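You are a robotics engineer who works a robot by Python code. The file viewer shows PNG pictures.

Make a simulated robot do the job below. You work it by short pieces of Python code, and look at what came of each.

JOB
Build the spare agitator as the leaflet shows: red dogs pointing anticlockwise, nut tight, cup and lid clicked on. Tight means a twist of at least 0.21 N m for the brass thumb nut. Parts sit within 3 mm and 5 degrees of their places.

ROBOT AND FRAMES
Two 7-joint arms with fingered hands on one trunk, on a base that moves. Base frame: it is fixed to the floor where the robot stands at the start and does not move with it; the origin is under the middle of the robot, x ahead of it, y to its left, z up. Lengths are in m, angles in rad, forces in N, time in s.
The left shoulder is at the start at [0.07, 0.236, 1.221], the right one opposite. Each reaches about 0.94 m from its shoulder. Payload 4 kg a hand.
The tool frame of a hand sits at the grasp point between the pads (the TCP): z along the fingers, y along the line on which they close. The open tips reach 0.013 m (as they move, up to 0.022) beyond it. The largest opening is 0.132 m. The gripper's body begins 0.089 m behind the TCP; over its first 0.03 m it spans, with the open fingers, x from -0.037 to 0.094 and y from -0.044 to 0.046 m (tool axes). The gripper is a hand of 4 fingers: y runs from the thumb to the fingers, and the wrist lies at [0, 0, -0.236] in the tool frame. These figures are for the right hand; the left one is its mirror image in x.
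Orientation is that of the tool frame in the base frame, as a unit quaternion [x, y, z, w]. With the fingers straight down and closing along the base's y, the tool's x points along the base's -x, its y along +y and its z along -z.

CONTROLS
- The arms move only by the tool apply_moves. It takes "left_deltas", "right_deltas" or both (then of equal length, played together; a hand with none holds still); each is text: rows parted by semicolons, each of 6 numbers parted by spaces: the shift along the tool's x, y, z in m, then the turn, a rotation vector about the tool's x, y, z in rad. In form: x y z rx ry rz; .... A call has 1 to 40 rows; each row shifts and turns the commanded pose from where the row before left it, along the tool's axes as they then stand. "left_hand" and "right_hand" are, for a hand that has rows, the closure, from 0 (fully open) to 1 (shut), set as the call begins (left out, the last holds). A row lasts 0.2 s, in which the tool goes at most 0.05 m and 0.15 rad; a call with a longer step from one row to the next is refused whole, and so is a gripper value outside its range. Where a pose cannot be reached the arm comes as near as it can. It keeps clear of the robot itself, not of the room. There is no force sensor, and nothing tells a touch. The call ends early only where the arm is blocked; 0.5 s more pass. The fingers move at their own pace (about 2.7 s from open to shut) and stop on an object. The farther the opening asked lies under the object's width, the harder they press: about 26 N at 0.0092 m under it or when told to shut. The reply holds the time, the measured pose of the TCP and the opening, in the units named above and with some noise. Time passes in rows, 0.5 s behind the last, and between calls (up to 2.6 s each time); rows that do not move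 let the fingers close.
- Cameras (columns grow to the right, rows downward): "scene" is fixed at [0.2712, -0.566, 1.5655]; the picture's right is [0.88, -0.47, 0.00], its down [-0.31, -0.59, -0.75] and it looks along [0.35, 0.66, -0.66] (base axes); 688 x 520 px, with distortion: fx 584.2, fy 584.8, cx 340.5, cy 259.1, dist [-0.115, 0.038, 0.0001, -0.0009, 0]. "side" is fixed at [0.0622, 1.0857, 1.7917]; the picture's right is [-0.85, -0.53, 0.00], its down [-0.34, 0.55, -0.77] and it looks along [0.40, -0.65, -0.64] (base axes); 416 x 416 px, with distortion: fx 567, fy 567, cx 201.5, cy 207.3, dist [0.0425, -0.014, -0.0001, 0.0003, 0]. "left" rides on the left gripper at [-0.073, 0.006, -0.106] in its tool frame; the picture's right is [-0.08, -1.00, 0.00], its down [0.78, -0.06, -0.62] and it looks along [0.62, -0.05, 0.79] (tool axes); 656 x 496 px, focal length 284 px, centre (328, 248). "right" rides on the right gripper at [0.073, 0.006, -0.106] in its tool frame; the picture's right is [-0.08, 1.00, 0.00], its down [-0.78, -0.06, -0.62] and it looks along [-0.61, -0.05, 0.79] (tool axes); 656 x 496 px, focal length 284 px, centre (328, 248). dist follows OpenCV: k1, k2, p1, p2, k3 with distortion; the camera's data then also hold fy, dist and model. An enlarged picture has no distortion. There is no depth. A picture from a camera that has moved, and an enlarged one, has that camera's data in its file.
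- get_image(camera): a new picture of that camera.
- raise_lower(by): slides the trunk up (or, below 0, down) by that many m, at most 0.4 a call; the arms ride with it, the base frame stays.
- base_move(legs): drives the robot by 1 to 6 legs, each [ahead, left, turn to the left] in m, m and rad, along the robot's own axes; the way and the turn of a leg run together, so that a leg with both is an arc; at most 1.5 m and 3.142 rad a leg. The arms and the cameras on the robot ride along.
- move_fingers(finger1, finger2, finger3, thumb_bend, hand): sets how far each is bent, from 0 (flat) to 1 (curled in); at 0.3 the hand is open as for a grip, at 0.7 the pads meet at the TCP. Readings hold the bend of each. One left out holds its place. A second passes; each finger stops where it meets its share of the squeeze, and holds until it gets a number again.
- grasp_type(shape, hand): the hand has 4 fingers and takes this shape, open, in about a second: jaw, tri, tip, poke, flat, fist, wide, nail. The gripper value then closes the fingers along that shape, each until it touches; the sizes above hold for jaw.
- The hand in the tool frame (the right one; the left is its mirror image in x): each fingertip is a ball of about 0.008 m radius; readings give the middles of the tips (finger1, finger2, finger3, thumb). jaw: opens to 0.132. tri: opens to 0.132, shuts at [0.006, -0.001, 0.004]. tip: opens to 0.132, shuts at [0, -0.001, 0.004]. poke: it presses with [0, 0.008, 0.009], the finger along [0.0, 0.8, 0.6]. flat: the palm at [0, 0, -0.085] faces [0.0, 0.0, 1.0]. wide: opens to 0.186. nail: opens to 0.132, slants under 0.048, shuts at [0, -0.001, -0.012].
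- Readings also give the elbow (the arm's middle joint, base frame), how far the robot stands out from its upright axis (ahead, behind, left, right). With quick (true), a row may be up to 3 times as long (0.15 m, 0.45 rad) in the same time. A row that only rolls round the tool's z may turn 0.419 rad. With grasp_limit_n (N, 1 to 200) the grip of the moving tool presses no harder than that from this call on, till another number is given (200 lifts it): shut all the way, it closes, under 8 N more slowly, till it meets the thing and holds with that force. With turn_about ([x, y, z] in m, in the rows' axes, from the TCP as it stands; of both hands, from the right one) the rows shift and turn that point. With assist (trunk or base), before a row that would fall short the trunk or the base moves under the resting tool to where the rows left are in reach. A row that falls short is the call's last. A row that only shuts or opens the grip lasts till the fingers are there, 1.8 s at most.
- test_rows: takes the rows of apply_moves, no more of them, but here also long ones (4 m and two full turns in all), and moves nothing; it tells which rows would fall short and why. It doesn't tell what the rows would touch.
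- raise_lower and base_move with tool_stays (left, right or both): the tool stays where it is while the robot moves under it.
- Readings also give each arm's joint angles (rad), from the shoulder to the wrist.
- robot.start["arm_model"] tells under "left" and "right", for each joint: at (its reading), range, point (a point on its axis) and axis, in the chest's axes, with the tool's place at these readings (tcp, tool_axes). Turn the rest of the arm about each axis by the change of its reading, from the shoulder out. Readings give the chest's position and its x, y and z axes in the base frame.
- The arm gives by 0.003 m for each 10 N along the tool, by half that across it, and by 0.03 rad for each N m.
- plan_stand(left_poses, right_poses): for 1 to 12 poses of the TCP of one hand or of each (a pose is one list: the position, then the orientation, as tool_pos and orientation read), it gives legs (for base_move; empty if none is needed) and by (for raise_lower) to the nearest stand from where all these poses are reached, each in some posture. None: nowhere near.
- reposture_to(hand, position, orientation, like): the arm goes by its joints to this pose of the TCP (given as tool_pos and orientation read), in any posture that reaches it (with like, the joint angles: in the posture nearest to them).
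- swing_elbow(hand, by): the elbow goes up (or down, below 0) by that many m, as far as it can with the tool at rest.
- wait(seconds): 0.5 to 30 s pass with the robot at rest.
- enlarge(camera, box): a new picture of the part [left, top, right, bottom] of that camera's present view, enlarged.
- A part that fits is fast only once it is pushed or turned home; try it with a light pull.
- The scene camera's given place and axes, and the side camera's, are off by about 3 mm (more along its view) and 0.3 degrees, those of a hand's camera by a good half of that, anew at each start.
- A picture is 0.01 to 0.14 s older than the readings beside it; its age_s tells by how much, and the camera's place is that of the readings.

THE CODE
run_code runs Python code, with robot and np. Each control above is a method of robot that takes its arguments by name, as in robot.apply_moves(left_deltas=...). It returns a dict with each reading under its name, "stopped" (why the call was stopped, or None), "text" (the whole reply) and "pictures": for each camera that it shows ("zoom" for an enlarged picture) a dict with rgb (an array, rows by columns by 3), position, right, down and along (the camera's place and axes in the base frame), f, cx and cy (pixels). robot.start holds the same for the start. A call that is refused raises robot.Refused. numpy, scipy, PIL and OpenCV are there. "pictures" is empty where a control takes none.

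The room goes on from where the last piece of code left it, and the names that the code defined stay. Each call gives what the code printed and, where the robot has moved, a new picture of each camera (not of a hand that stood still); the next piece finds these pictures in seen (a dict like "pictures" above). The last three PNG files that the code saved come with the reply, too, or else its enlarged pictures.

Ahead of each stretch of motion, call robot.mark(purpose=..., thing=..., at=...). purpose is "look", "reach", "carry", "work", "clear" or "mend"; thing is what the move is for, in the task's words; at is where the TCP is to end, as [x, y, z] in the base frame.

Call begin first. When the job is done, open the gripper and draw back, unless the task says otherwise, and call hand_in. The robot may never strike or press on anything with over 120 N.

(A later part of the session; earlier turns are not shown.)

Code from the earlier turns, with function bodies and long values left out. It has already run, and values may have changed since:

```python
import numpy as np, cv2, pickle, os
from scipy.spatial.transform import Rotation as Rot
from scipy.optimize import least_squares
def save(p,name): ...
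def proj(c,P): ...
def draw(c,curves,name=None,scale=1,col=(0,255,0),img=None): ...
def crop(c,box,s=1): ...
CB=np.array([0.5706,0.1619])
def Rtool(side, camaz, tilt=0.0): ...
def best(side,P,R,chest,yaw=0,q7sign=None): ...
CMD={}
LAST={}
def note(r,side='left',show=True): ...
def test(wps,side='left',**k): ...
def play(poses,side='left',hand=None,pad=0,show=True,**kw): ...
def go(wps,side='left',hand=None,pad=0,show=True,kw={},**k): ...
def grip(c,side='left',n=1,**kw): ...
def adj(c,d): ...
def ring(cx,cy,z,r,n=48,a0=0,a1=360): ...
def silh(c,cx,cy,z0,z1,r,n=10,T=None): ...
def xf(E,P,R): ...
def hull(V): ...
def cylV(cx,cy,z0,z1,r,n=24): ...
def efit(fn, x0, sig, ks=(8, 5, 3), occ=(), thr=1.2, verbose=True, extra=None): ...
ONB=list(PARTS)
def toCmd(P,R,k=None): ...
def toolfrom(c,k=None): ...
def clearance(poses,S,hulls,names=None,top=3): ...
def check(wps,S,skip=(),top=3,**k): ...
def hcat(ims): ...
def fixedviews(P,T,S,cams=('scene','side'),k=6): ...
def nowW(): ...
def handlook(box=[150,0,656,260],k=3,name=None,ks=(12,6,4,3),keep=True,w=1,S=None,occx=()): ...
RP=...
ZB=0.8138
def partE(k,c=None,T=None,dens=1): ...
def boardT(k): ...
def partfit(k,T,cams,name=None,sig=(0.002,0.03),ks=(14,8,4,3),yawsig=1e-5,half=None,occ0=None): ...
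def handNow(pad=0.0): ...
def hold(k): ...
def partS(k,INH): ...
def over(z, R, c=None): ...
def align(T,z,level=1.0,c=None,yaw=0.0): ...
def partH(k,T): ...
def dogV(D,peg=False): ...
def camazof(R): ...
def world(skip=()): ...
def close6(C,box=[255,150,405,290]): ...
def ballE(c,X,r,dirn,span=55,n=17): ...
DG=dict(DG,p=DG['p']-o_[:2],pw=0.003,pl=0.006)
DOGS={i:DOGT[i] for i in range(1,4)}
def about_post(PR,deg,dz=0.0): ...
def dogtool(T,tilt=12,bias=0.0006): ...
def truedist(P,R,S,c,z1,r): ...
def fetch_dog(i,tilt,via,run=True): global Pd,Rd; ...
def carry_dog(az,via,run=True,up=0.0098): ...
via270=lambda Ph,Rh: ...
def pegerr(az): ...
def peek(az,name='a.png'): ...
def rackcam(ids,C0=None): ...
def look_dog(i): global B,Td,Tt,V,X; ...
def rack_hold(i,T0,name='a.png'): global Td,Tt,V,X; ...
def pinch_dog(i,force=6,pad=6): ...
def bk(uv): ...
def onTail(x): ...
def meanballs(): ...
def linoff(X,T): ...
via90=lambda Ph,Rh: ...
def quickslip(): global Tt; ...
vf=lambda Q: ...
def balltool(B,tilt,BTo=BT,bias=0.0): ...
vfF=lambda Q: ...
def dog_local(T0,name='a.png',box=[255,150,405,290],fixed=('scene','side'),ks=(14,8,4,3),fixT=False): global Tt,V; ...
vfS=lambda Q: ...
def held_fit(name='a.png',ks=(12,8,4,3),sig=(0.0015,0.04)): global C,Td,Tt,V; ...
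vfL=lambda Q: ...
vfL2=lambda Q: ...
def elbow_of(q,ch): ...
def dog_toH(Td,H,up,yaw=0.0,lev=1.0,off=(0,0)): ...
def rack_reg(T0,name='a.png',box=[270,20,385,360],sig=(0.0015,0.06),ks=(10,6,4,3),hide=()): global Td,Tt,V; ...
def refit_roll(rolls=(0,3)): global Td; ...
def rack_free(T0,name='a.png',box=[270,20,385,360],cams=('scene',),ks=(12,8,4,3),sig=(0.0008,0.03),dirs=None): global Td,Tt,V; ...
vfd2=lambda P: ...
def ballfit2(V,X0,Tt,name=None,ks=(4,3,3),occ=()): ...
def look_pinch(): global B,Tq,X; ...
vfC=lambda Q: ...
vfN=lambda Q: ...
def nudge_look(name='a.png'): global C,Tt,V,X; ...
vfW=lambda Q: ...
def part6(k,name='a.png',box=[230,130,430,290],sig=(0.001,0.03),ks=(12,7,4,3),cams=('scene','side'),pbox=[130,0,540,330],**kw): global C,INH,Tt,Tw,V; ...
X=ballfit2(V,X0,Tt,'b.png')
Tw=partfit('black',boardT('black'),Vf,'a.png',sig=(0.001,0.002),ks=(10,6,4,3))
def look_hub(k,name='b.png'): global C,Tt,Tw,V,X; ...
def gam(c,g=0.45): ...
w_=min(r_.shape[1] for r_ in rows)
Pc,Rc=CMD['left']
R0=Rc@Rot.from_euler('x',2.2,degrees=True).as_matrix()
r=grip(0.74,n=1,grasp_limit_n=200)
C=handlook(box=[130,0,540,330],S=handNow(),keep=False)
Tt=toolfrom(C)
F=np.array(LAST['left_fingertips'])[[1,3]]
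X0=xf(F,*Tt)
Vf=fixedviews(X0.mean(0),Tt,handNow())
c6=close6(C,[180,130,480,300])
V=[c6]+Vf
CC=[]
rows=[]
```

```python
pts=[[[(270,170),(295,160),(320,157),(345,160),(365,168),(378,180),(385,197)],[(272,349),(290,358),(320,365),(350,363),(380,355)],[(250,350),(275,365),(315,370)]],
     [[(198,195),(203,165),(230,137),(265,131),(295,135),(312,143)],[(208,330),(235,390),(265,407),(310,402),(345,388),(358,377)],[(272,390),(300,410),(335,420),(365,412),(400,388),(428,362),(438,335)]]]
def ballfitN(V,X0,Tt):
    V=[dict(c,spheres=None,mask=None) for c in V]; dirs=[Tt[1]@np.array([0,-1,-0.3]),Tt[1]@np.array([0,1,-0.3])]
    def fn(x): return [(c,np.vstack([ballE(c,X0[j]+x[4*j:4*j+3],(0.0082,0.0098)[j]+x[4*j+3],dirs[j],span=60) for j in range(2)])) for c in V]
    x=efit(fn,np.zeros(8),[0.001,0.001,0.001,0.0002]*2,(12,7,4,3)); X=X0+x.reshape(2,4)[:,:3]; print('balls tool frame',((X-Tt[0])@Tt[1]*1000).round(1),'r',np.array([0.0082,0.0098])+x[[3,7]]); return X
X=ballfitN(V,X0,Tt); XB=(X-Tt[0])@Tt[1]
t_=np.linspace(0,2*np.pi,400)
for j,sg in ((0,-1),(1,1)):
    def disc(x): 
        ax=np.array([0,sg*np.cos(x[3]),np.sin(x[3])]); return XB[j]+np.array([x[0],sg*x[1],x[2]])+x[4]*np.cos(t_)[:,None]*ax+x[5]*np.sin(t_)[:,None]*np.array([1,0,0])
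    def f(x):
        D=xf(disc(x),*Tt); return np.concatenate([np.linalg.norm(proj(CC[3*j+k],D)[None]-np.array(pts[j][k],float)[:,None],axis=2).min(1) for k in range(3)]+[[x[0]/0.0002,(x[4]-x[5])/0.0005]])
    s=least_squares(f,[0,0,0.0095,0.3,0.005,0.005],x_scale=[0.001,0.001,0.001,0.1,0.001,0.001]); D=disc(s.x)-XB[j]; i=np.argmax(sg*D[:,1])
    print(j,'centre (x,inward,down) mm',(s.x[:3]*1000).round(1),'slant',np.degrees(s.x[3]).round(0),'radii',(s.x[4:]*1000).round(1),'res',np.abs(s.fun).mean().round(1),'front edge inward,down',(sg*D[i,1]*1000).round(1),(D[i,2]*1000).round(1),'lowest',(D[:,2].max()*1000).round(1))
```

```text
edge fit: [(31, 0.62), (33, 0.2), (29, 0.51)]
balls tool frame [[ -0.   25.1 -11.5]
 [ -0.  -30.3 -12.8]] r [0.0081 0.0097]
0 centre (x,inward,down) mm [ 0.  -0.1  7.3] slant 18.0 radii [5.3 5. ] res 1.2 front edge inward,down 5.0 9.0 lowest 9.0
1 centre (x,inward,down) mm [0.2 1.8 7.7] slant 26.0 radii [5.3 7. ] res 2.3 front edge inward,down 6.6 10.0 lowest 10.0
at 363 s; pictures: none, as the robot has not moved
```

```python
def handN():
    F=np.array(LAST['left_fingertips']); S=handNow(); out=[]
    def chain(pts,rs):
        for (a,ra),(b_,rb) in zip(zip(pts[:-1],rs[:-1]),zip(pts[1:],rs[1:])):
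            for t in np.linspace(0,1,5): out.append([0,a[0]+(b_[0]-a[0])*t,a[1]+(b_[1]-a[1])*t,ra+(rb-ra)*t])
    f=F[1]; chain([(0.028,-0.09),(f[1]+0.04,-0.05),(f[1]+0.0235,f[2]-0.008),(f[1],f[2])],[0.011,0.0115,0.01,0.0085]); S[15:30]=out; out=[]
    f=F[3]; chain([(-0.028,-0.09),(f[1]-0.04,-0.05),(f[1]-0.021,f[2]-0.01),(f[1],f[2])],[0.013,0.013,0.011,0.0098]); S[45:60]=out
    return S
_handNow0=handNow if '_handNow0' not in globals() else _handNow0
def handNow(pad=0.0):
    if LAST.get('left_shape')!='nail': return _handNow0()
    F=np.array(LAST['left_fingertips']); S=_handNow0(); out=[]
    def chain(pts,rs):
        for (a,ra),(b_,rb) in zip(zip(pts[:-1],rs[:-1]),zip(pts[1:],rs[1:])):
            for t in np.linspace(0,1,5): out.append([0,a[0]+(b_[0]-a[0])*t,a[1]+(b_[1]-a[1])*t,ra+(rb-ra)*t])
    f=F[1]; chain([(0.028,-0.09),(f[1]+0.04,-0.05),(f[1]+0.0235,f[2]-0.008),(f[1],f[2])],[0.011,0.0115,0.01,0.0085]); S[15:30]=out; out=[]
    f=F[3]; chain([(-0.028,-0.09),(f[1]-0.04,-0.05),(f[1]-0.021,f[2]-0.01),(f[1],f[2])],[0.013,0.013,0.011,0.0098]); S[45:60]=out
    return S
def look_hubN(k,name='b.png',box=[200,130,460,300]):
    global C,Tt,V,Tw,X
    C=handlook(box=[130,0,540,330],S=handNow(),keep=False); Tt=toolfrom(C); T0=boardT(k)
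    Vf=fixedviews(T0[0]+[0,0,0.01],Tt,handNow()); c6=close6(C,box); c6['mask']=None
    was=k in ONB
    if was: ONB.remove(k)
    Tw=partfit(k,T0,Vf,None,sig=(0.001,0.001),ks=(8,5,4,3)); oc=partH(k,Tw)
    x=efit(lambda x:[(adj(c6,x),partE(k,c6,Tw,dens=2))],np.zeros(6),[0.001]*3+[0.001]*3,(20,10,4,3),oc); c6=adj(c6,x); Tt=toolfrom(c6); V=[c6]+Vf
    if was: ONB.append(k)
    F=np.array(LAST['left_fingertips'])[[1,3]]; F[:,0]=0; X0=xf(F+[0,0.0003,-0.001],*Tt); X=ballfitN(V,X0,Tt)
    Rl=Rtool('left',camazof(Tt[1]),0); print('part',Tw[0],'balls rel part (x,y,up)',((X-np.r_[Tw[0][:2],ZB])@Rl*[1000,1000,-1000]).round(1),'by tool',((X0-np.r_[Tw[0][:2],ZB])@Rl*[1000,1000,-1000]).round(1))
    if name:
        ims=[]
        for c in V:
            m=(X.mean(0)+Tw[0])/2; u=proj(c,m)[0]; h=0.042*c['f']/np.linalg.norm(m-c['position']); ims.append(gam(crop(c,[u[0]-h,u[1]-h*0.7,u[0]+h,u[1]+h*0.7],320/h),0.6))
        save(hcat(ims),name)
look_hubN('black')
Rl=Rtool('left',camazof(Tt[1]),0); b=(X-np.r_[Tw[0][:2],ZB])@Rl
d=Rl@np.array([-b[:,0].mean(),-((b[0,1]-0.0081)+(b[1,1]+0.0097))/2,-b[:,2].mean()-0.0125]); print('move',d)
Pc,Rc=CMD['left']; wN=[(Pc+d*[1,1,0.5],Rc,0.005),(Pc+d,Rc)]; r=test(wN,v=0.008); print(best('left',Pc+d,Rc,LAST['chest position']))
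print(clearance([(Tt[0]+d,Tt[1])],handNow(),*world(('black',)),4))
```

```text
edge fit: [(111, 0.63)]
pnp corr [-1.8635 -0.0835  0.6235] [ 0.9542 -0.5423  3.9434] sd [0.3  0.2  0.24 1.67 2.08 0.79]
tool in W [0.7393 0.297  0.8427] off cmd mm [-0.9  0.6  1.7] mrad [1.2 2.  8.3]
edge fit: [(117, 0.4), (99, 0.21)]
edge fit: [(245, 0.73)]
edge fit: [(32, 0.68), (33, 0.15), (29, 0.48)]
balls tool frame [[  0.3  25.1 -11.3]
 [  0.2 -30.3 -12.7]] r [0.008  0.0097]
part [0.7417 0.2969 0.8139] balls rel part (x,y,up) [[  0.2  27.5  40.8]
 [  0.1 -27.9  42. ]] by tool [[ -0.   27.2  41.1]
 [ -0.  -27.5  42. ]]
move [ 0.0006  0.0001 -0.0289]
6 rows; every row is in reach
left fingertips at the last pose, as now bent (base frame): [[0.642, 0.33, 0.824], [0.716, 0.299, 0.824], [0.637, 0.284, 0.824], [0.771, 0.294, 0.825]]
(array([ 0.6766,  0.0615,  0.2325,  0.6109,  0.332 , -1.2674,  2.5   ]), np.float64(0.46289724136224125))
[(3.1, 'table', 'row', 0, [0.0, -0.03, -0.012, 0.01]), (17.2, 'lid', 'row', 0, [-0.022, 0.088, -0.032, 0.01]), (21.0, 'disc', 'row', 0, [0.023, 0.102, -0.011, 0.008]), (33.7, 'groove30', 'row', 0, [0.023, 0.066, -0.056, 0.012])]
at 363 s; pictures: scene, side, b.png
```

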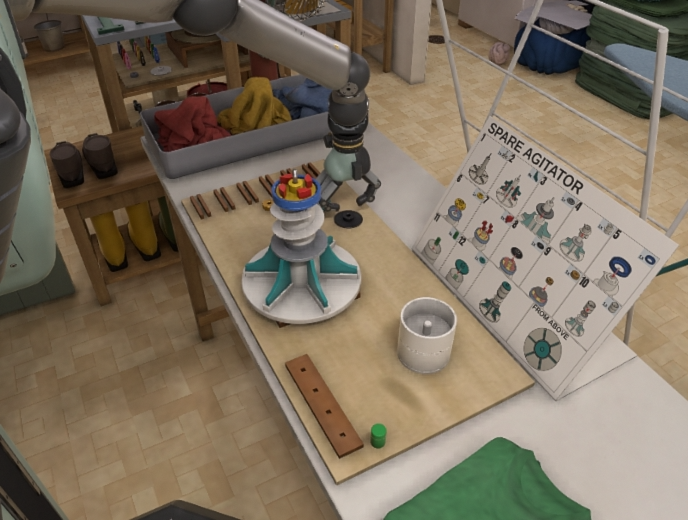

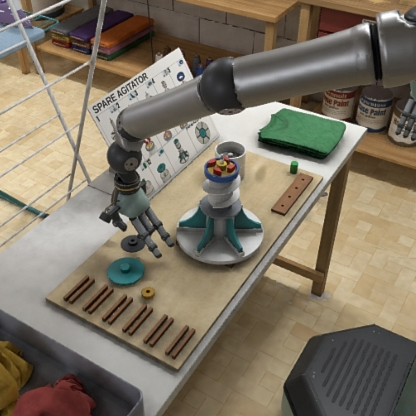

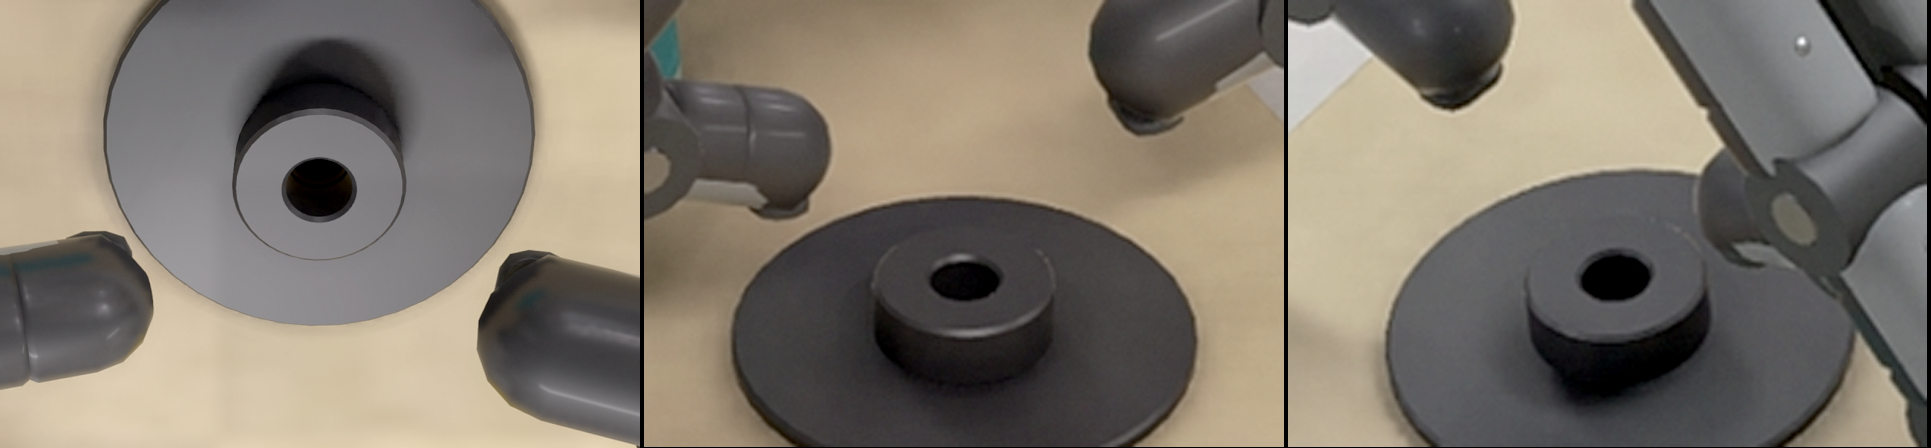

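```python
robot.mark(purpose='mend',thing='black washer (nail pinch on the hub)',at=(Pc+d).tolist())
go(wN,v=0.008); print(LAST['left_fingertips']); look_hubN('black')
```

```text
t 364.2 stopped None pos [0.7399 0.2963 0.8136] err mm [-1.1 -0.1  2.3] mrad [2. 5. 6.] grip 0.0348 q [ 1.16  0.25 -2.28  0.37 -0.81  0.51 -1.19] chest [0.1134, -0.0524, 1.4275]
[[-0.0223, 0.102, -0.0115], [0.0001, 0.0245, -0.0106], [0.0232, 0.1018, -0.0114], [-0.0007, -0.027, -0.0122]]
edge fit: [(68, 0.63)]
pnp corr [-0.6968  0.7518  0.177 ] [ 0.9221 -1.2957  3.8535] sd [0.28 0.18 0.2  1.75 2.31 1.06]
tool in W [0.7396 0.2972 0.814 ] off cmd mm [-1.1  0.7  1.9] mrad [2.2 2.2 8.2]
edge fit: [(96, 0.43), (80, 0.34)]
edge fit: [(211, 0.52)]
edge fit: [(33, 0.51), (25, 0.4), (23, 0.56)]
balls tool frame [[  0.2  25.1 -11.3]
 [  0.2 -27.1 -12.4]] r [0.0081 0.0097]
part [0.7417 0.2969 0.814 ] balls rel part (x,y,up) [[ -0.6  27.3  12.5]
 [ -0.5 -24.9  13.5]] by tool [[ -0.7  27.   12.8]
 [ -0.7 -24.5  14.3]]
at 364 s; pictures: scene, left, side, b.png
```

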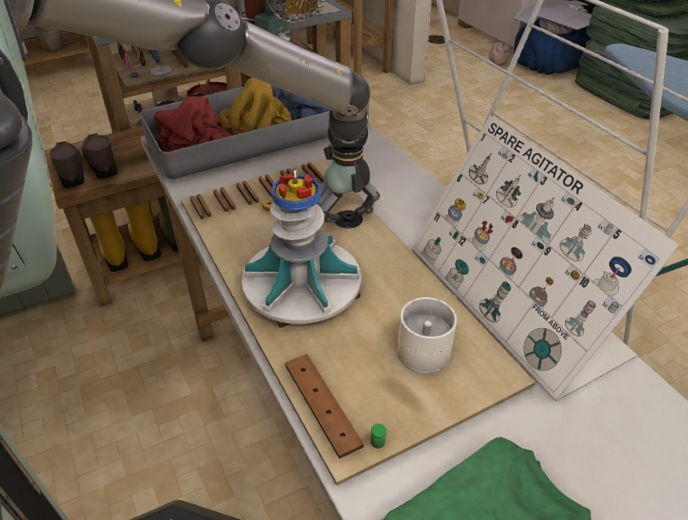

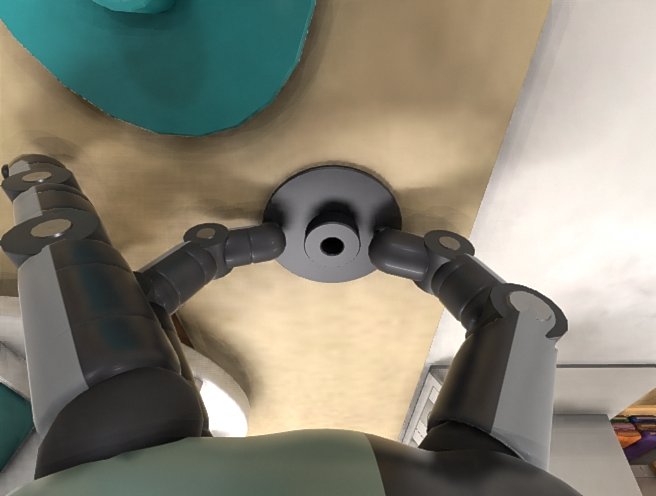

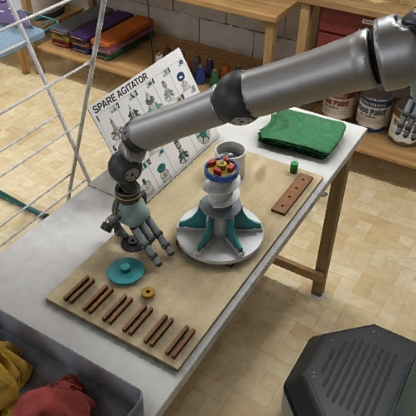

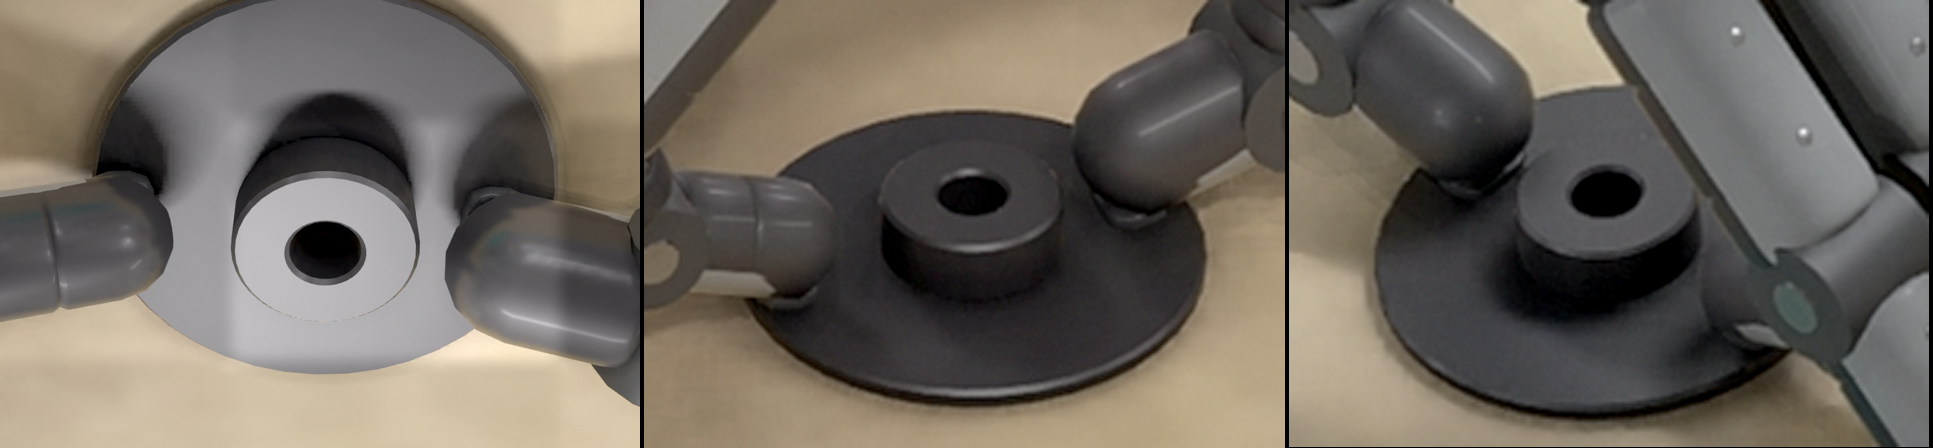

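```python
Pc,Rc=CMD['left']; d=Rl@np.array([0.0004,-0.0012,0.001])
play([(Pc+d,Rc)],hand=1.0,pad=6,grasp_limit_n=5); print(LAST['left_fingertips']); RP['black']['c']=tuple(Tw[0][:2]); look_hubN('black')
```

```text
t 366.0 stopped None pos [0.7387 0.2962 0.8139] err mm [-3.4  0.3  3.6] mrad [ 4. 12.  8.] grip 0.0177 q [ 1.16  0.23 -2.31  0.34 -0.81  0.55 -1.18] chest [0.1125, -0.0516, 1.4272]
[[-0.0232, 0.0923, -0.0032], [0.0, 0.0155, -0.0117], [0.0232, 0.0918, -0.0033], [0.0002, -0.021, -0.0125]]
edge fit: [(40, 0.32)]
pnp corr [ 0.3983  0.5352 -0.7554] [ 0.5887 -0.7134  3.9447] sd [0.31 0.19 0.22 1.94 2.56 1.19]
tool in W [0.7399 0.2968 0.8132] off cmd mm [-2.   0.8  2.1] mrad [3.1 7.7 9.2]
edge fit: [(80, 0.52), (69, 0.54)]
edge fit: [(126, 1.0)]
edge fit: [(32, 0.73), (24, 0.55), (29, 0.48)]
balls tool frame [[  0.8  15.7 -11.3]
 [  0.7 -20.9 -12.7]] r [0.0081 0.0096]
part [0.7406 0.2966 0.816 ] balls rel part (x,y,up) [[ -0.3  17.   13.8]
 [ -0.4 -19.6  14.8]] by tool [[ -1.1  17.1  15.2]
 [ -1.1 -19.4  15.7]]
at 366 s; pictures: scene, left, side, b.png
```

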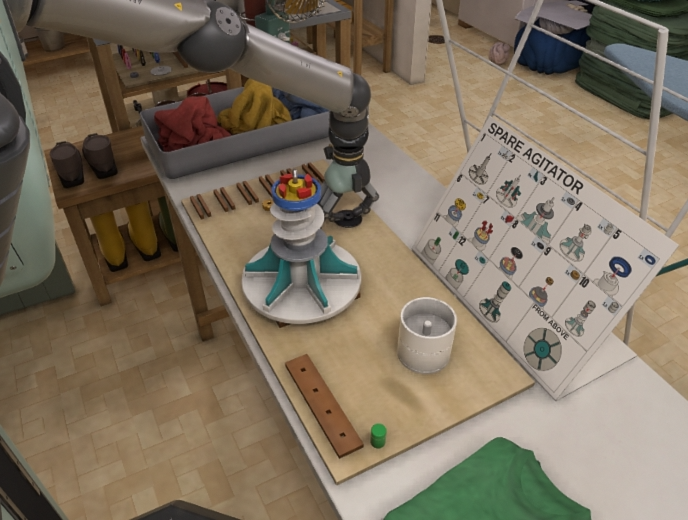

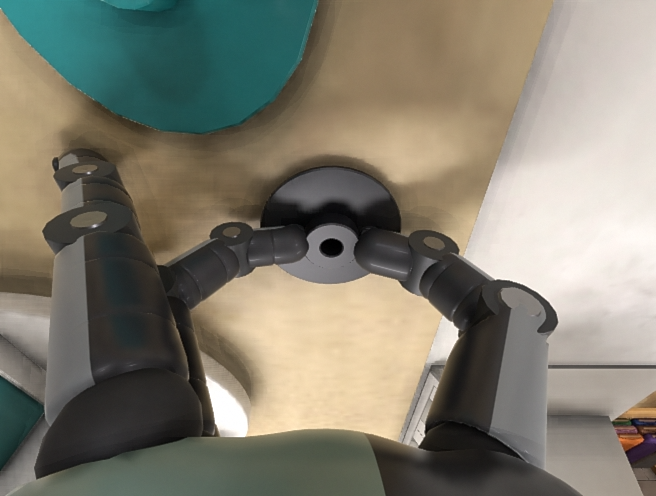

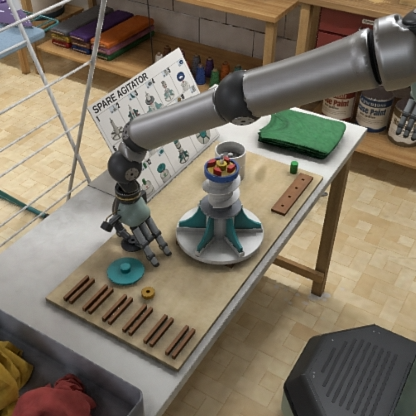

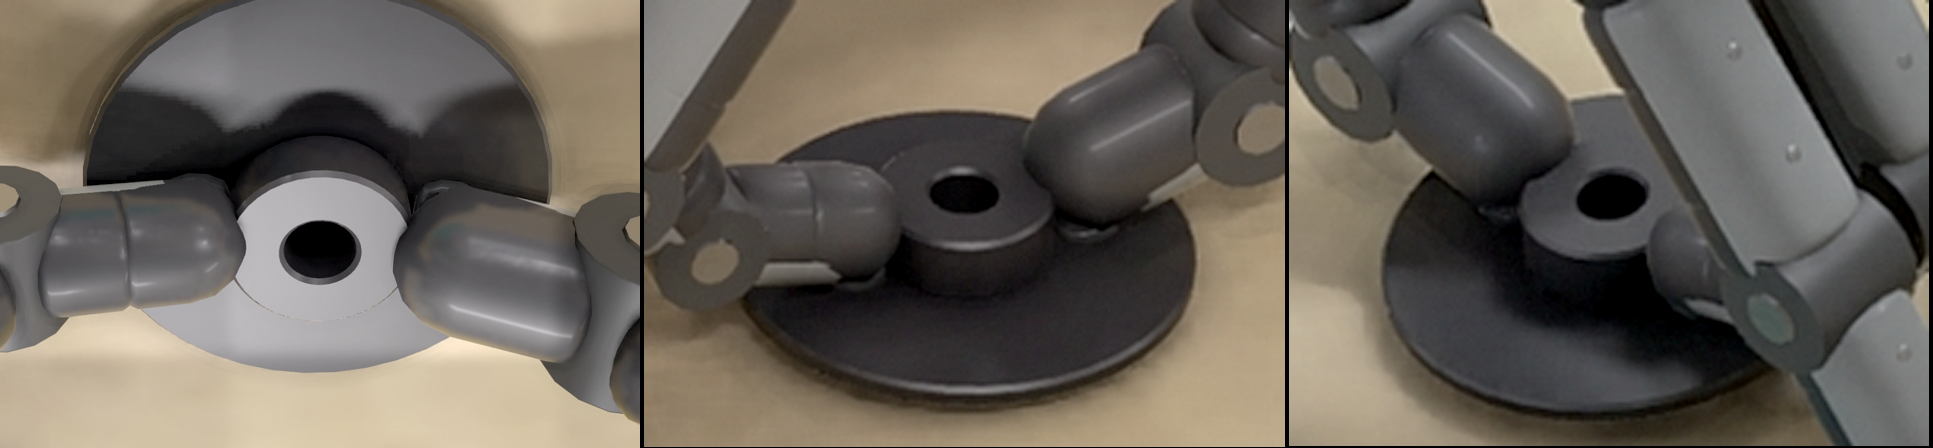

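```python
INH=(Tt[1].T@(Tw[0]-Tt[0]),Tt[1].T@Tw[1]); hold('black'); print(INH[0])
robot.mark(purpose='carry',thing='black washer',at=[float(CB[0]),float(CB[1]),1.042])
cA=V[0]; P,R=CMD['left']; play([(P+[0,0,0.005],R),(P+[0,0,0.013],R),(P+[0,0,0.021],R)],pad=1); print(LAST['left_fingertips'])
part6('black',box=[200,130,460,300]); cB=V[0]
save(np.hstack([cA['rgb'][200:950,400:1200],cB['rgb'][200:950,400:1200]]),'b.png')
```

```text
[ 0.0012 -0.0014  0.0002]
t 367.0 stopped None pos [0.7423 0.2958 0.8336] err mm [ 0.2 -0.1  2.3] mrad [2. 5. 6.] grip 0.0178 q [ 1.22  0.33 -2.17  0.51 -0.88  0.39 -1.24] chest [0.1127, -0.0524, 1.4275]
[[-0.0237, 0.0881, -0.0006], [0.0, 0.0155, -0.0117], [0.023, 0.0872, -0.0007], [0.0002, -0.021, -0.0125]]
edge fit: [(54, 0.5)]
pnp corr [-1.1079  0.5975 -0.3449] [-1.011   0.4827  2.502 ] sd [0.32 0.18 0.25 1.59 2.18 0.77]
tool in W [0.7411 0.2964 0.8336] off cmd mm [-0.8  0.4  1.6] mrad [0.2 4.  6.8]
edge fit: [(95, 0.62), (76, 1.1), (69, 0.61)]
in hand [ 0.4 -1.5 -0.6] slip mm [-0.81 -0.14 -0.72] deg [0.1 1.7 0. ]
axis at its foot rel post mm [171.97 133.95] z 0.8342 lean deg (x,y) [1.5  0.04] yaw -0.1 sd [0.03 0.07 0.09 2.05 3.25 0.01]
at 367 s; pictures: scene, left, side, a.png, b.png
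```

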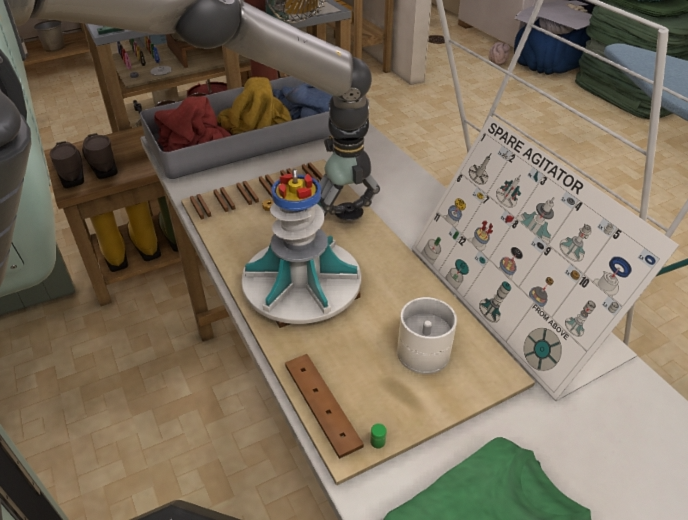

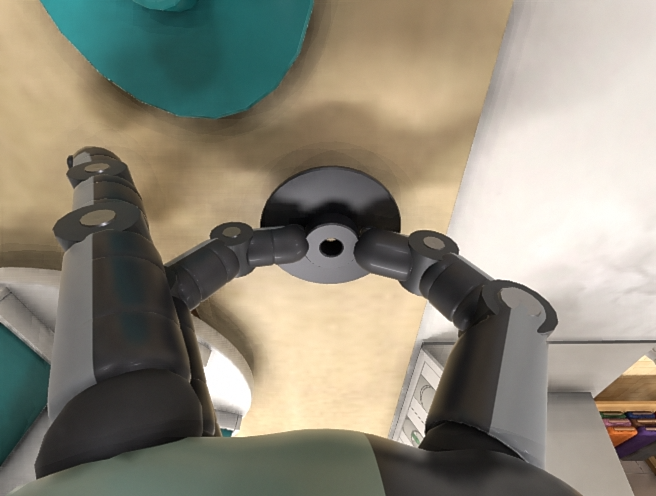

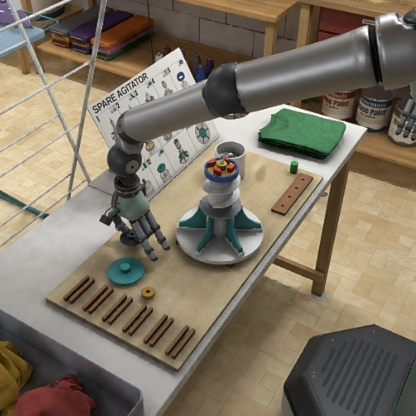

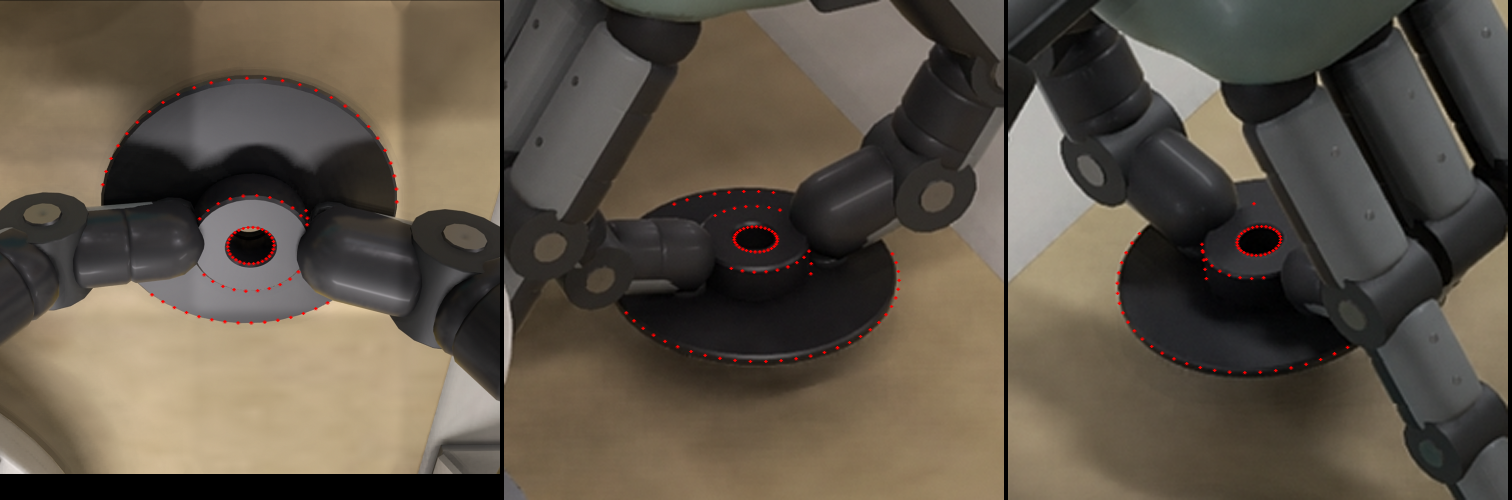

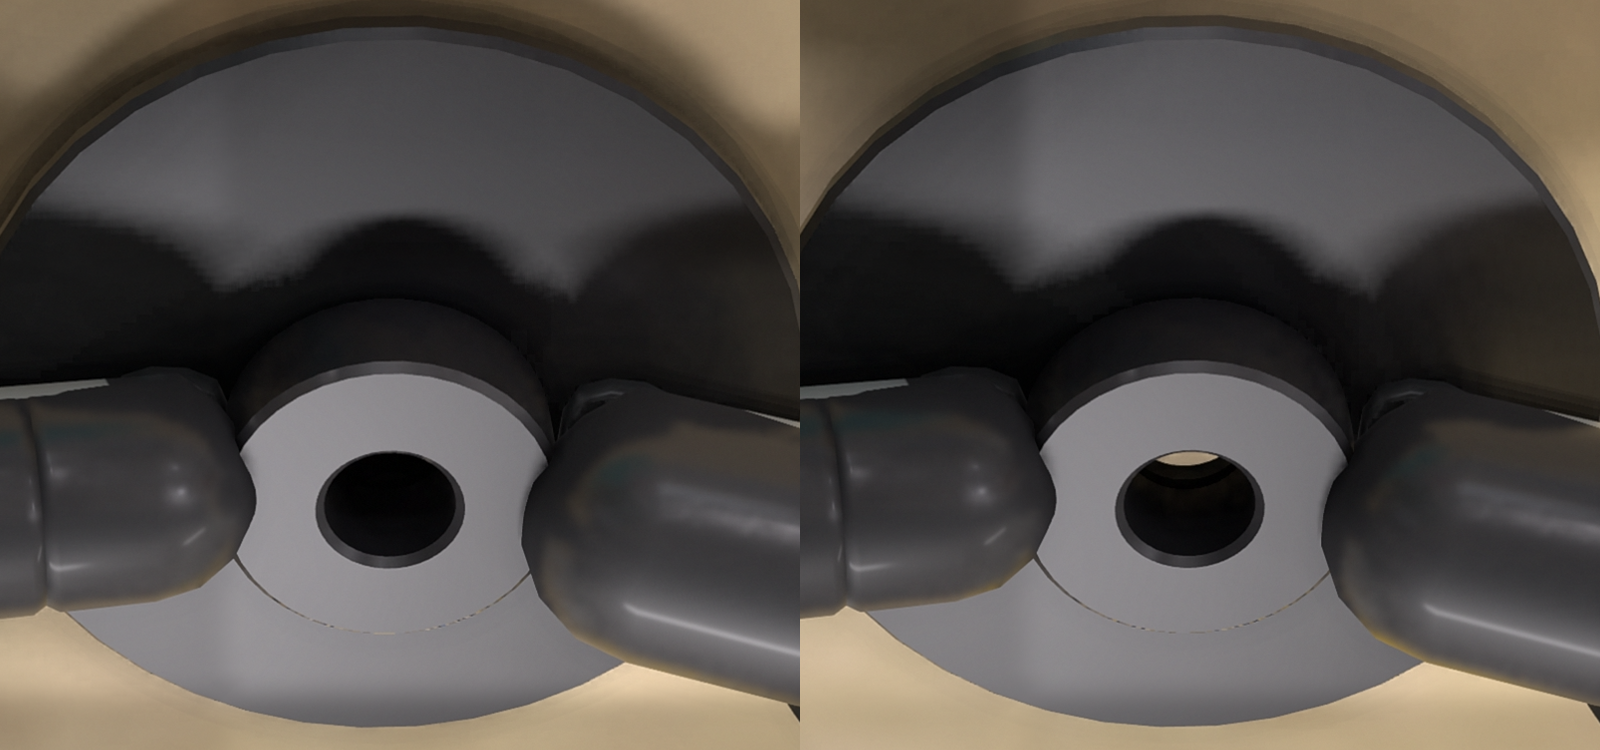

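```python
P,R=nowW(); Rp=Rtool('left',95,0); a=(Rp@INH[1])[:,2]; Rp=Rot.from_rotvec(np.cross(a,[0,0,1])).as_matrix()@Rp
Pe,Re=over(1.0725,Rp); print(Pe)
wc=[toCmd(P+[-0.01,-0.005,0.08],R)+(0.04,),toCmd(np.array([0.665,0.235,1.095]),Rp)+(0.06,),(Pe+[0,0,0.024],Re,0.014),(Pe,Re)]
vfC=lambda Q: 0.011 if np.linalg.norm(Q-Pe)<0.02 else (0.025 if np.linalg.norm(Q-Pe)<0.06 else 0.04)
S=np.vstack([handNow(),partS('black',INH)]); ps=check(wc,S,top=6,vf=vfC,skip=('table',)); r=test(wc,vf=vfC)
ch=np.array(LAST['chest position'])
for p in ps[::3]+[ps[-1]]: print(p[0],best('left',*p,ch))
```

```text
[0.5692 0.1619 1.071 ]
clear
   (7.8, 'bolt', 'row', 51, [0.0, 0.016, -0.012, 0.008])
   (15.0, 'set28', 'row', 29, [0.023, 0.087, -0.001, 0.008])
   (15.4, 'dog10', 'row', 25, [0.023, 0.069, -0.038, 0.011])
   (16.0, 'lid', 'row', 0, [-0.024, 0.086, -0.006, 0.009])
   (16.6, 'dog100', 'row', 31, [0.023, 0.087, -0.001, 0.008])
   (22.3, 'set29', 'row', 30, [0.023, 0.087, -0.001, 0.008])
15 rows; every row is in reach
left fingertips at the last pose, as now bent (base frame): [[0.48, 0.176, 1.071], [0.554, 0.159, 1.083], [0.484, 0.13, 1.071], [0.59, 0.163, 1.085]]
[0.7405 0.2951 0.8448] (array([ 0.769 ,  0.3161, -0.17  ,  0.5462, -0.9384, -1.1388, -2.45  ]), np.float64(0.511325617783272))
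[0.7197 0.2804 0.9468] (array([ 1.506 ,  0.6056, -2.0777,  1.1306, -1.0491,  0.1705, -1.05  ]), np.float64(0.4169941704305946))
[0.6819 0.249  1.048 ] (array([ 1.807 ,  0.7056, -2.1811,  1.5463, -1.111 ,  0.1756, -0.7   ]), np.float64(0.35511337803037435))
[0.609  0.1922 1.0947] (array([ 1.9684,  0.7356, -2.1912,  1.9255, -1.1442,  0.1347, -0.35  ]), np.float64(0.32187687693364886))
[0.5692 0.1619 1.0813] (array([ 1.938 ,  0.7151, -2.1697,  2.0627, -1.1336,  0.0594, -0.2   ]), np.float64(0.3324426744213098))
[0.5692 0.1619 1.071 ] (array([ 1.9358,  0.7002, -2.2058,  2.055 , -1.0971,  0.047 , -0.2   ]), np.float64(0.3598506455908361))
at 367 s; pictures: scene, side
```

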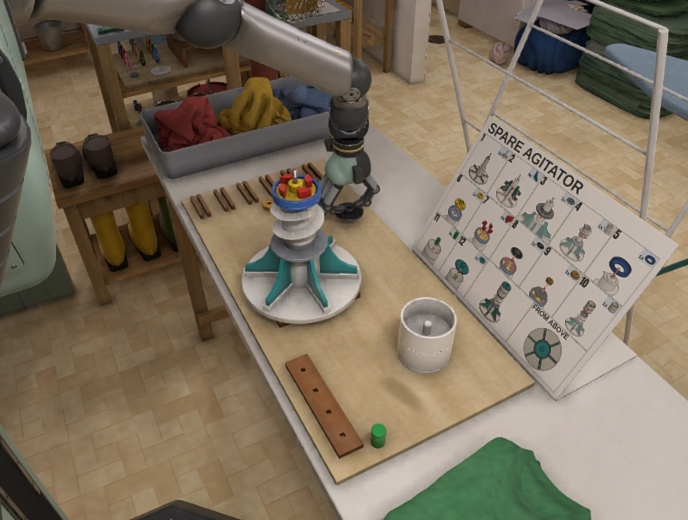

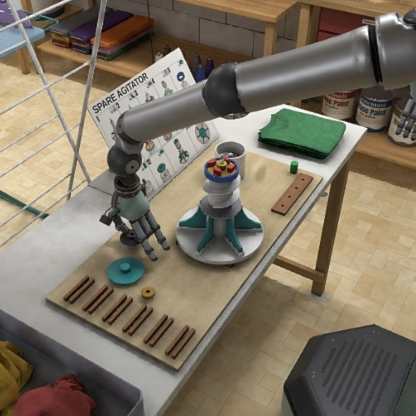

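```python
wc[1]=toCmd(np.array([0.68,0.25,1.108]),Rp)+(0.06,)
ps=check(wc,S,top=4,vf=vfC,skip=('table',))
go(wc,vf=vfC); print(LAST['left_fingertips'])
def bolt_rel(T,V):
    # the bolt as seen in the same views
    oc=partH(bolt_rel.k,T)
    def fn(x): return [(c,np.vstack([silh(c,CB[0]+x[0],CB[1]+x[1],1.044,1.0555,0.004,10),ring(CB[0]+x[0],CB[1]+x[1],1.0422,0.0112,40)])) for c in V]
    x=efit(fn,[0,0],[0.001,0.001],(8,5,3),oc+[hull(xf(dogV(DG)[0],*t)) for t in DOGS.values()]+[hull(cylV(*CB,1.02,1.0674,0.004))]); print('bolt off',(x*1000).round(2),'part foot rel bolt',((T[0][:2]-CB-x)*1000).round(2)); return CB+x
part6('black',box=[200,130,460,300]); bolt_rel.k='black'; cb=bolt_rel(Tw,V[1:])
```

```text
clear
   (7.8, 'bolt', 'row', 54, [0.0, 0.016, -0.012, 0.008])
   (16.0, 'lid', 'row', 0, [-0.024, 0.086, -0.006, 0.009])
   (20.2, 'dog10', 'row', 27, [0.023, 0.077, -0.024, 0.01])
   (24.3, 'disc', 'row', 3, [0.023, 0.087, -0.001, 0.008])
t 371.1 stopped None pos [0.5695 0.1618 1.0715] err mm [ 0.3 -0.1  0.5] mrad [6. 7. 1.] grip 0.0168 q [ 1.84  0.74 -2.06  2.05 -1.21  0.02 -0.21] chest [0.1124, -0.052, 1.4261]
[[-0.0232, 0.0894, -0.0023], [-0.0002, 0.0162, -0.01], [0.0224, 0.0888, -0.0017], [0.0, -0.0199, -0.0126]]
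edge fit: [(858, 0.51)]
pnp corr [0.6707 0.5954 0.2416] [ 0.4977 -0.6172  4.184 ] sd [0.09 0.07 0.14 0.31 0.33 0.32]
tool in W [0.5703 0.1627 1.0725] off cmd mm [1.3 0.6 0.6] mrad [4.4 4.5 4.9]
edge fit: [(81, 0.85), (71, 0.66), (71, 1.15)]
in hand [ 0.2 -1.6 -0.7] slip mm [-0.18 -0.05 -0.13] deg [-0.5 -3.1  0. ]
axis at its foot rel post mm [1.3  0.77] z 1.0732 lean deg (x,y) [-2.9  -0.35] yaw 10.8 sd [0.04 0.06 0.07 2.05 3.72 0.01]
edge fit: [(52, 0.25), (49, 0.43)]
bolt off [-0.09  0.13] part foot rel bolt [1.39 0.64]
at 371 s; pictures: scene, left, side, a.png
```

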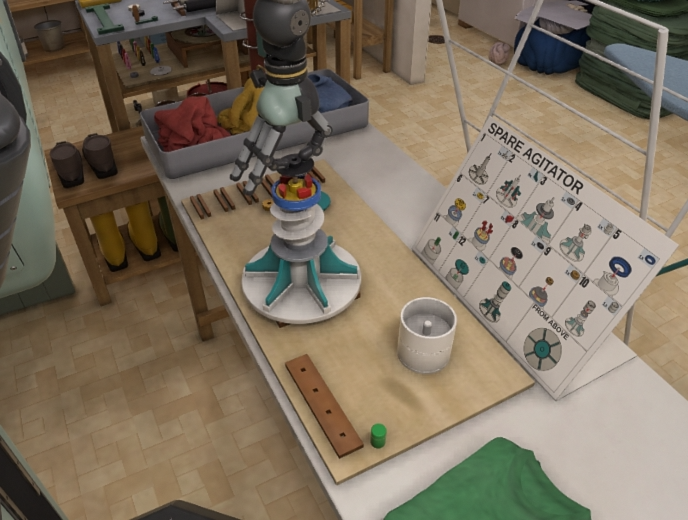

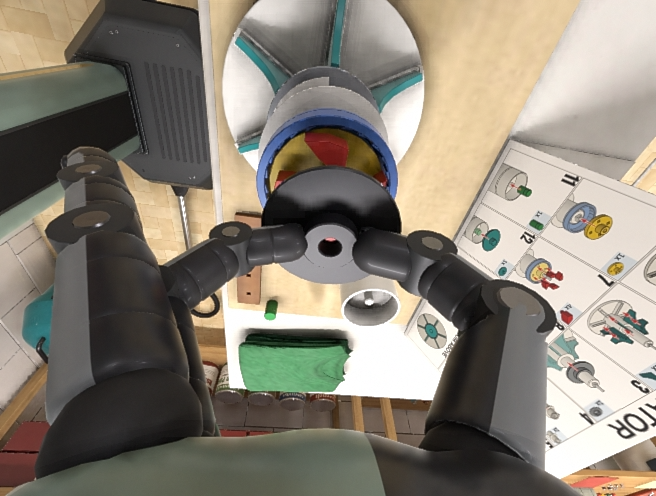

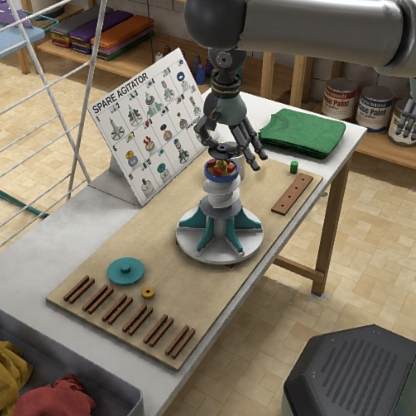

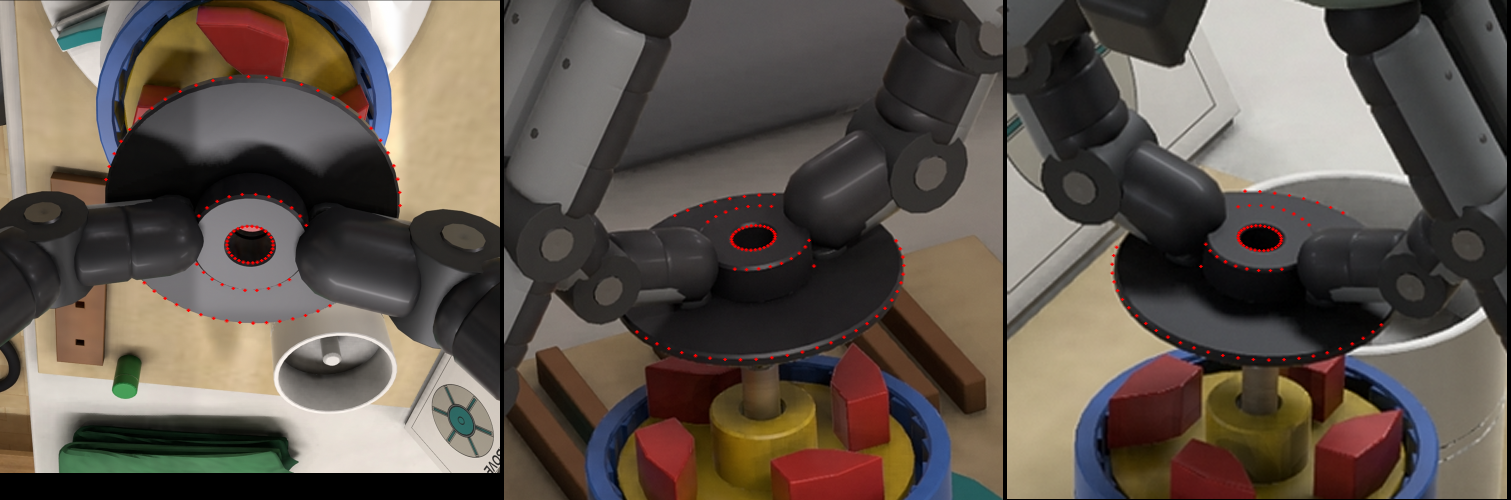

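```python
w1=align(Tw,1.070,level=0.9,c=cb); w2=align(Tw,1.0635,level=0.9,c=cb)
go([w1+(0.001,),w2],v=0.003,w=0.03); print(LAST['left_fingertips'])
part6('black',box=[200,130,460,300]); cb=bolt_rel(Tw,V[1:])
```

```text
t 372.6 stopped None pos [0.5689 0.1608 1.0623] err mm [ 1.1 -0.5  0.9] mrad [7. 1. 1.] grip 0.0172 q [ 1.82  0.72 -2.06  2.   -1.21  0.05 -0.24] chest [0.1125, -0.052, 1.4261]
[[-0.0232, 0.0894, -0.0023], [0.0002, 0.0149, -0.0104], [0.0224, 0.0888, -0.0017], [-0.0006, -0.0208, -0.0131]]
edge fit: [(830, 0.54)]
pnp corr [-0.0556  0.7297 -0.1637] [ 1.4269 -0.2035  2.7675] sd [0.09 0.07 0.14 0.32 0.34 0.31]
tool in W [0.5687 0.162  1.0627] off cmd mm [1.1 0.5 0.5] mrad [6.  0.6 3.4]
edge fit: [(82, 0.82), (75, 0.5), (75, 1.28)]
in hand [ 0.1 -1.8 -0.8] slip mm [-0.05 -0.22 -0.14] deg [ 0.3  1.1 -0. ]
axis at its foot rel post mm [-0.09  0.12] z 1.0635 lean deg (x,y) [ 0.6  -0.24] yaw 10.7 sd [0.04 0.06 0.07 2.22 3.76 0.01]
edge fit: [(20, 1.05), (23, 0.52)]
bolt off [-0.17 -0.11] part foot rel bolt [0.07 0.22]
at 373 s; pictures: scene, left, side, a.png
```

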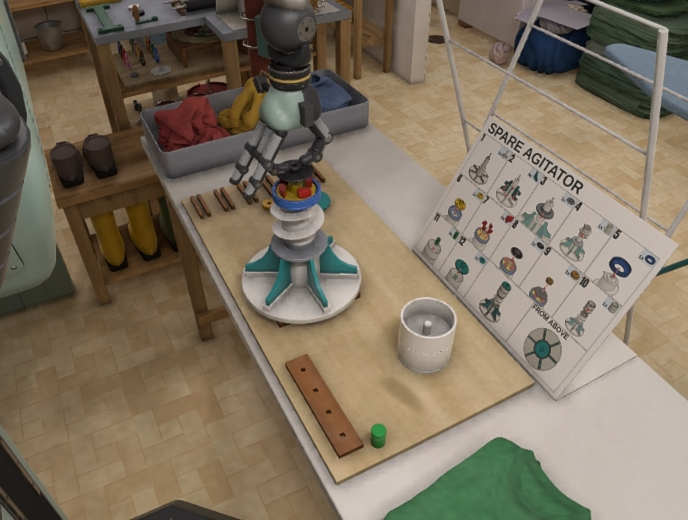

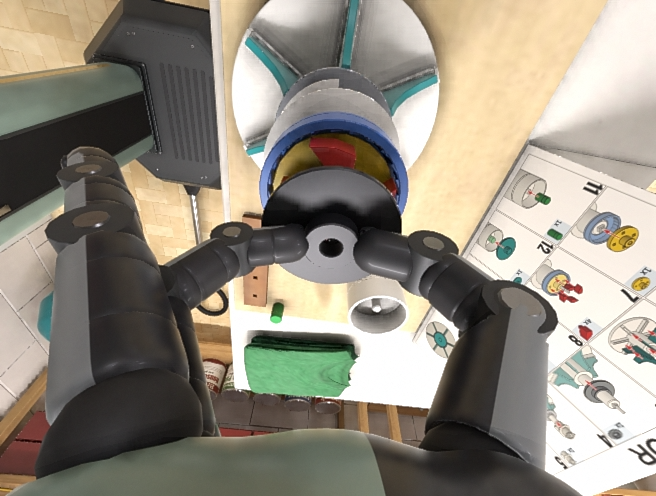

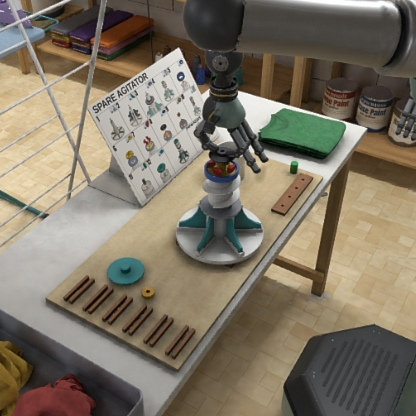

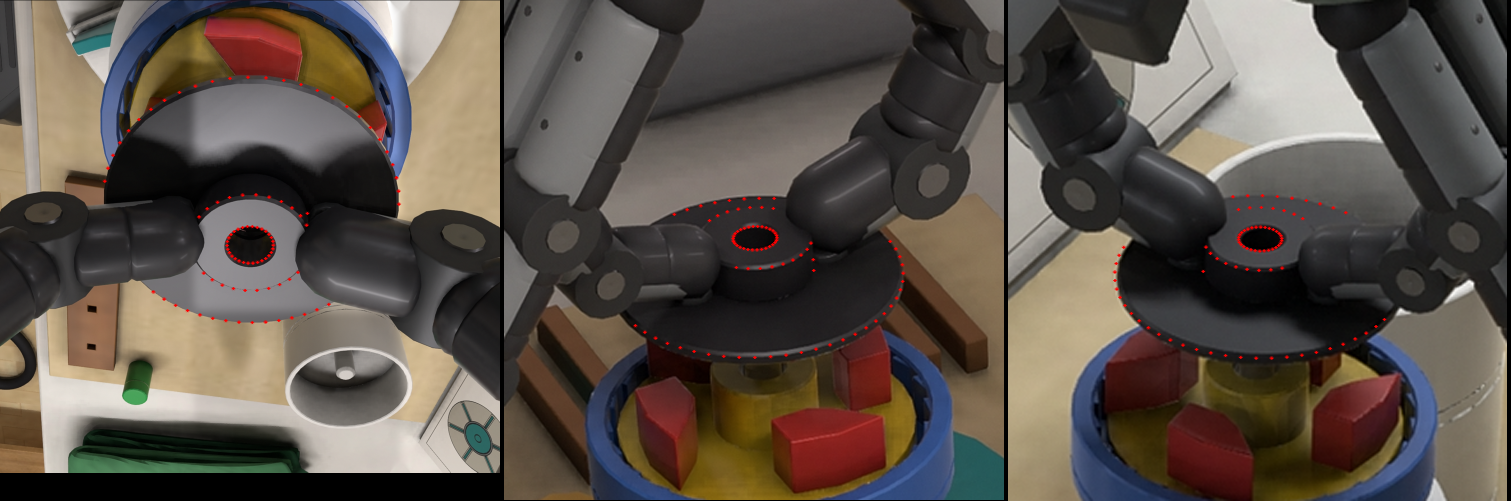

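```python
w=align(Tw,1.0424,level=0.5,c=CB); go([w],v=0.005); print(LAST['left_fingertips'])
part6('black',box=[200,130,460,300])
```

```text
t 374.4 stopped None pos [0.5701 0.161  1.0418] err mm [ 2.2 -0.2  1.6] mrad [6. 1. 4.] grip 0.0172 q [ 1.78  0.71 -2.1   1.99 -1.16  0.   -0.25] chest [0.1115, -0.0526, 1.4285]
[[-0.0232, 0.0894, -0.0023], [0.0002, 0.0149, -0.0104], [0.0224, 0.0888, -0.0017], [-0.0006, -0.0208, -0.0131]]
edge fit: [(793, 0.59)]
pnp corr [-1.3447  0.1337 -0.4664] [ 0.6366 -2.1361  1.3627] sd [0.09 0.07 0.13 0.32 0.34 0.3 ]
tool in W [0.5684 0.1614 1.0419] off cmd mm [0.8 0.1 0.8] mrad [ 4.9 -1.7  4. ]
edge fit: [(66, 0.8), (67, 0.61), (66, 1.12)]
in hand [-0.2 -1.9 -1. ] slip mm [-0.33 -0.11 -0.15] deg [0.9 0.3 0. ]
axis at its foot rel post mm [-0.23 -0.1 ] z 1.0428 lean deg (x,y) [ 0.6  -0.89] yaw 10.7 sd [0.04 0.06 0.08 2.08 3.46 0.01]
at 374 s; pictures: scene, left, side, a.png
```

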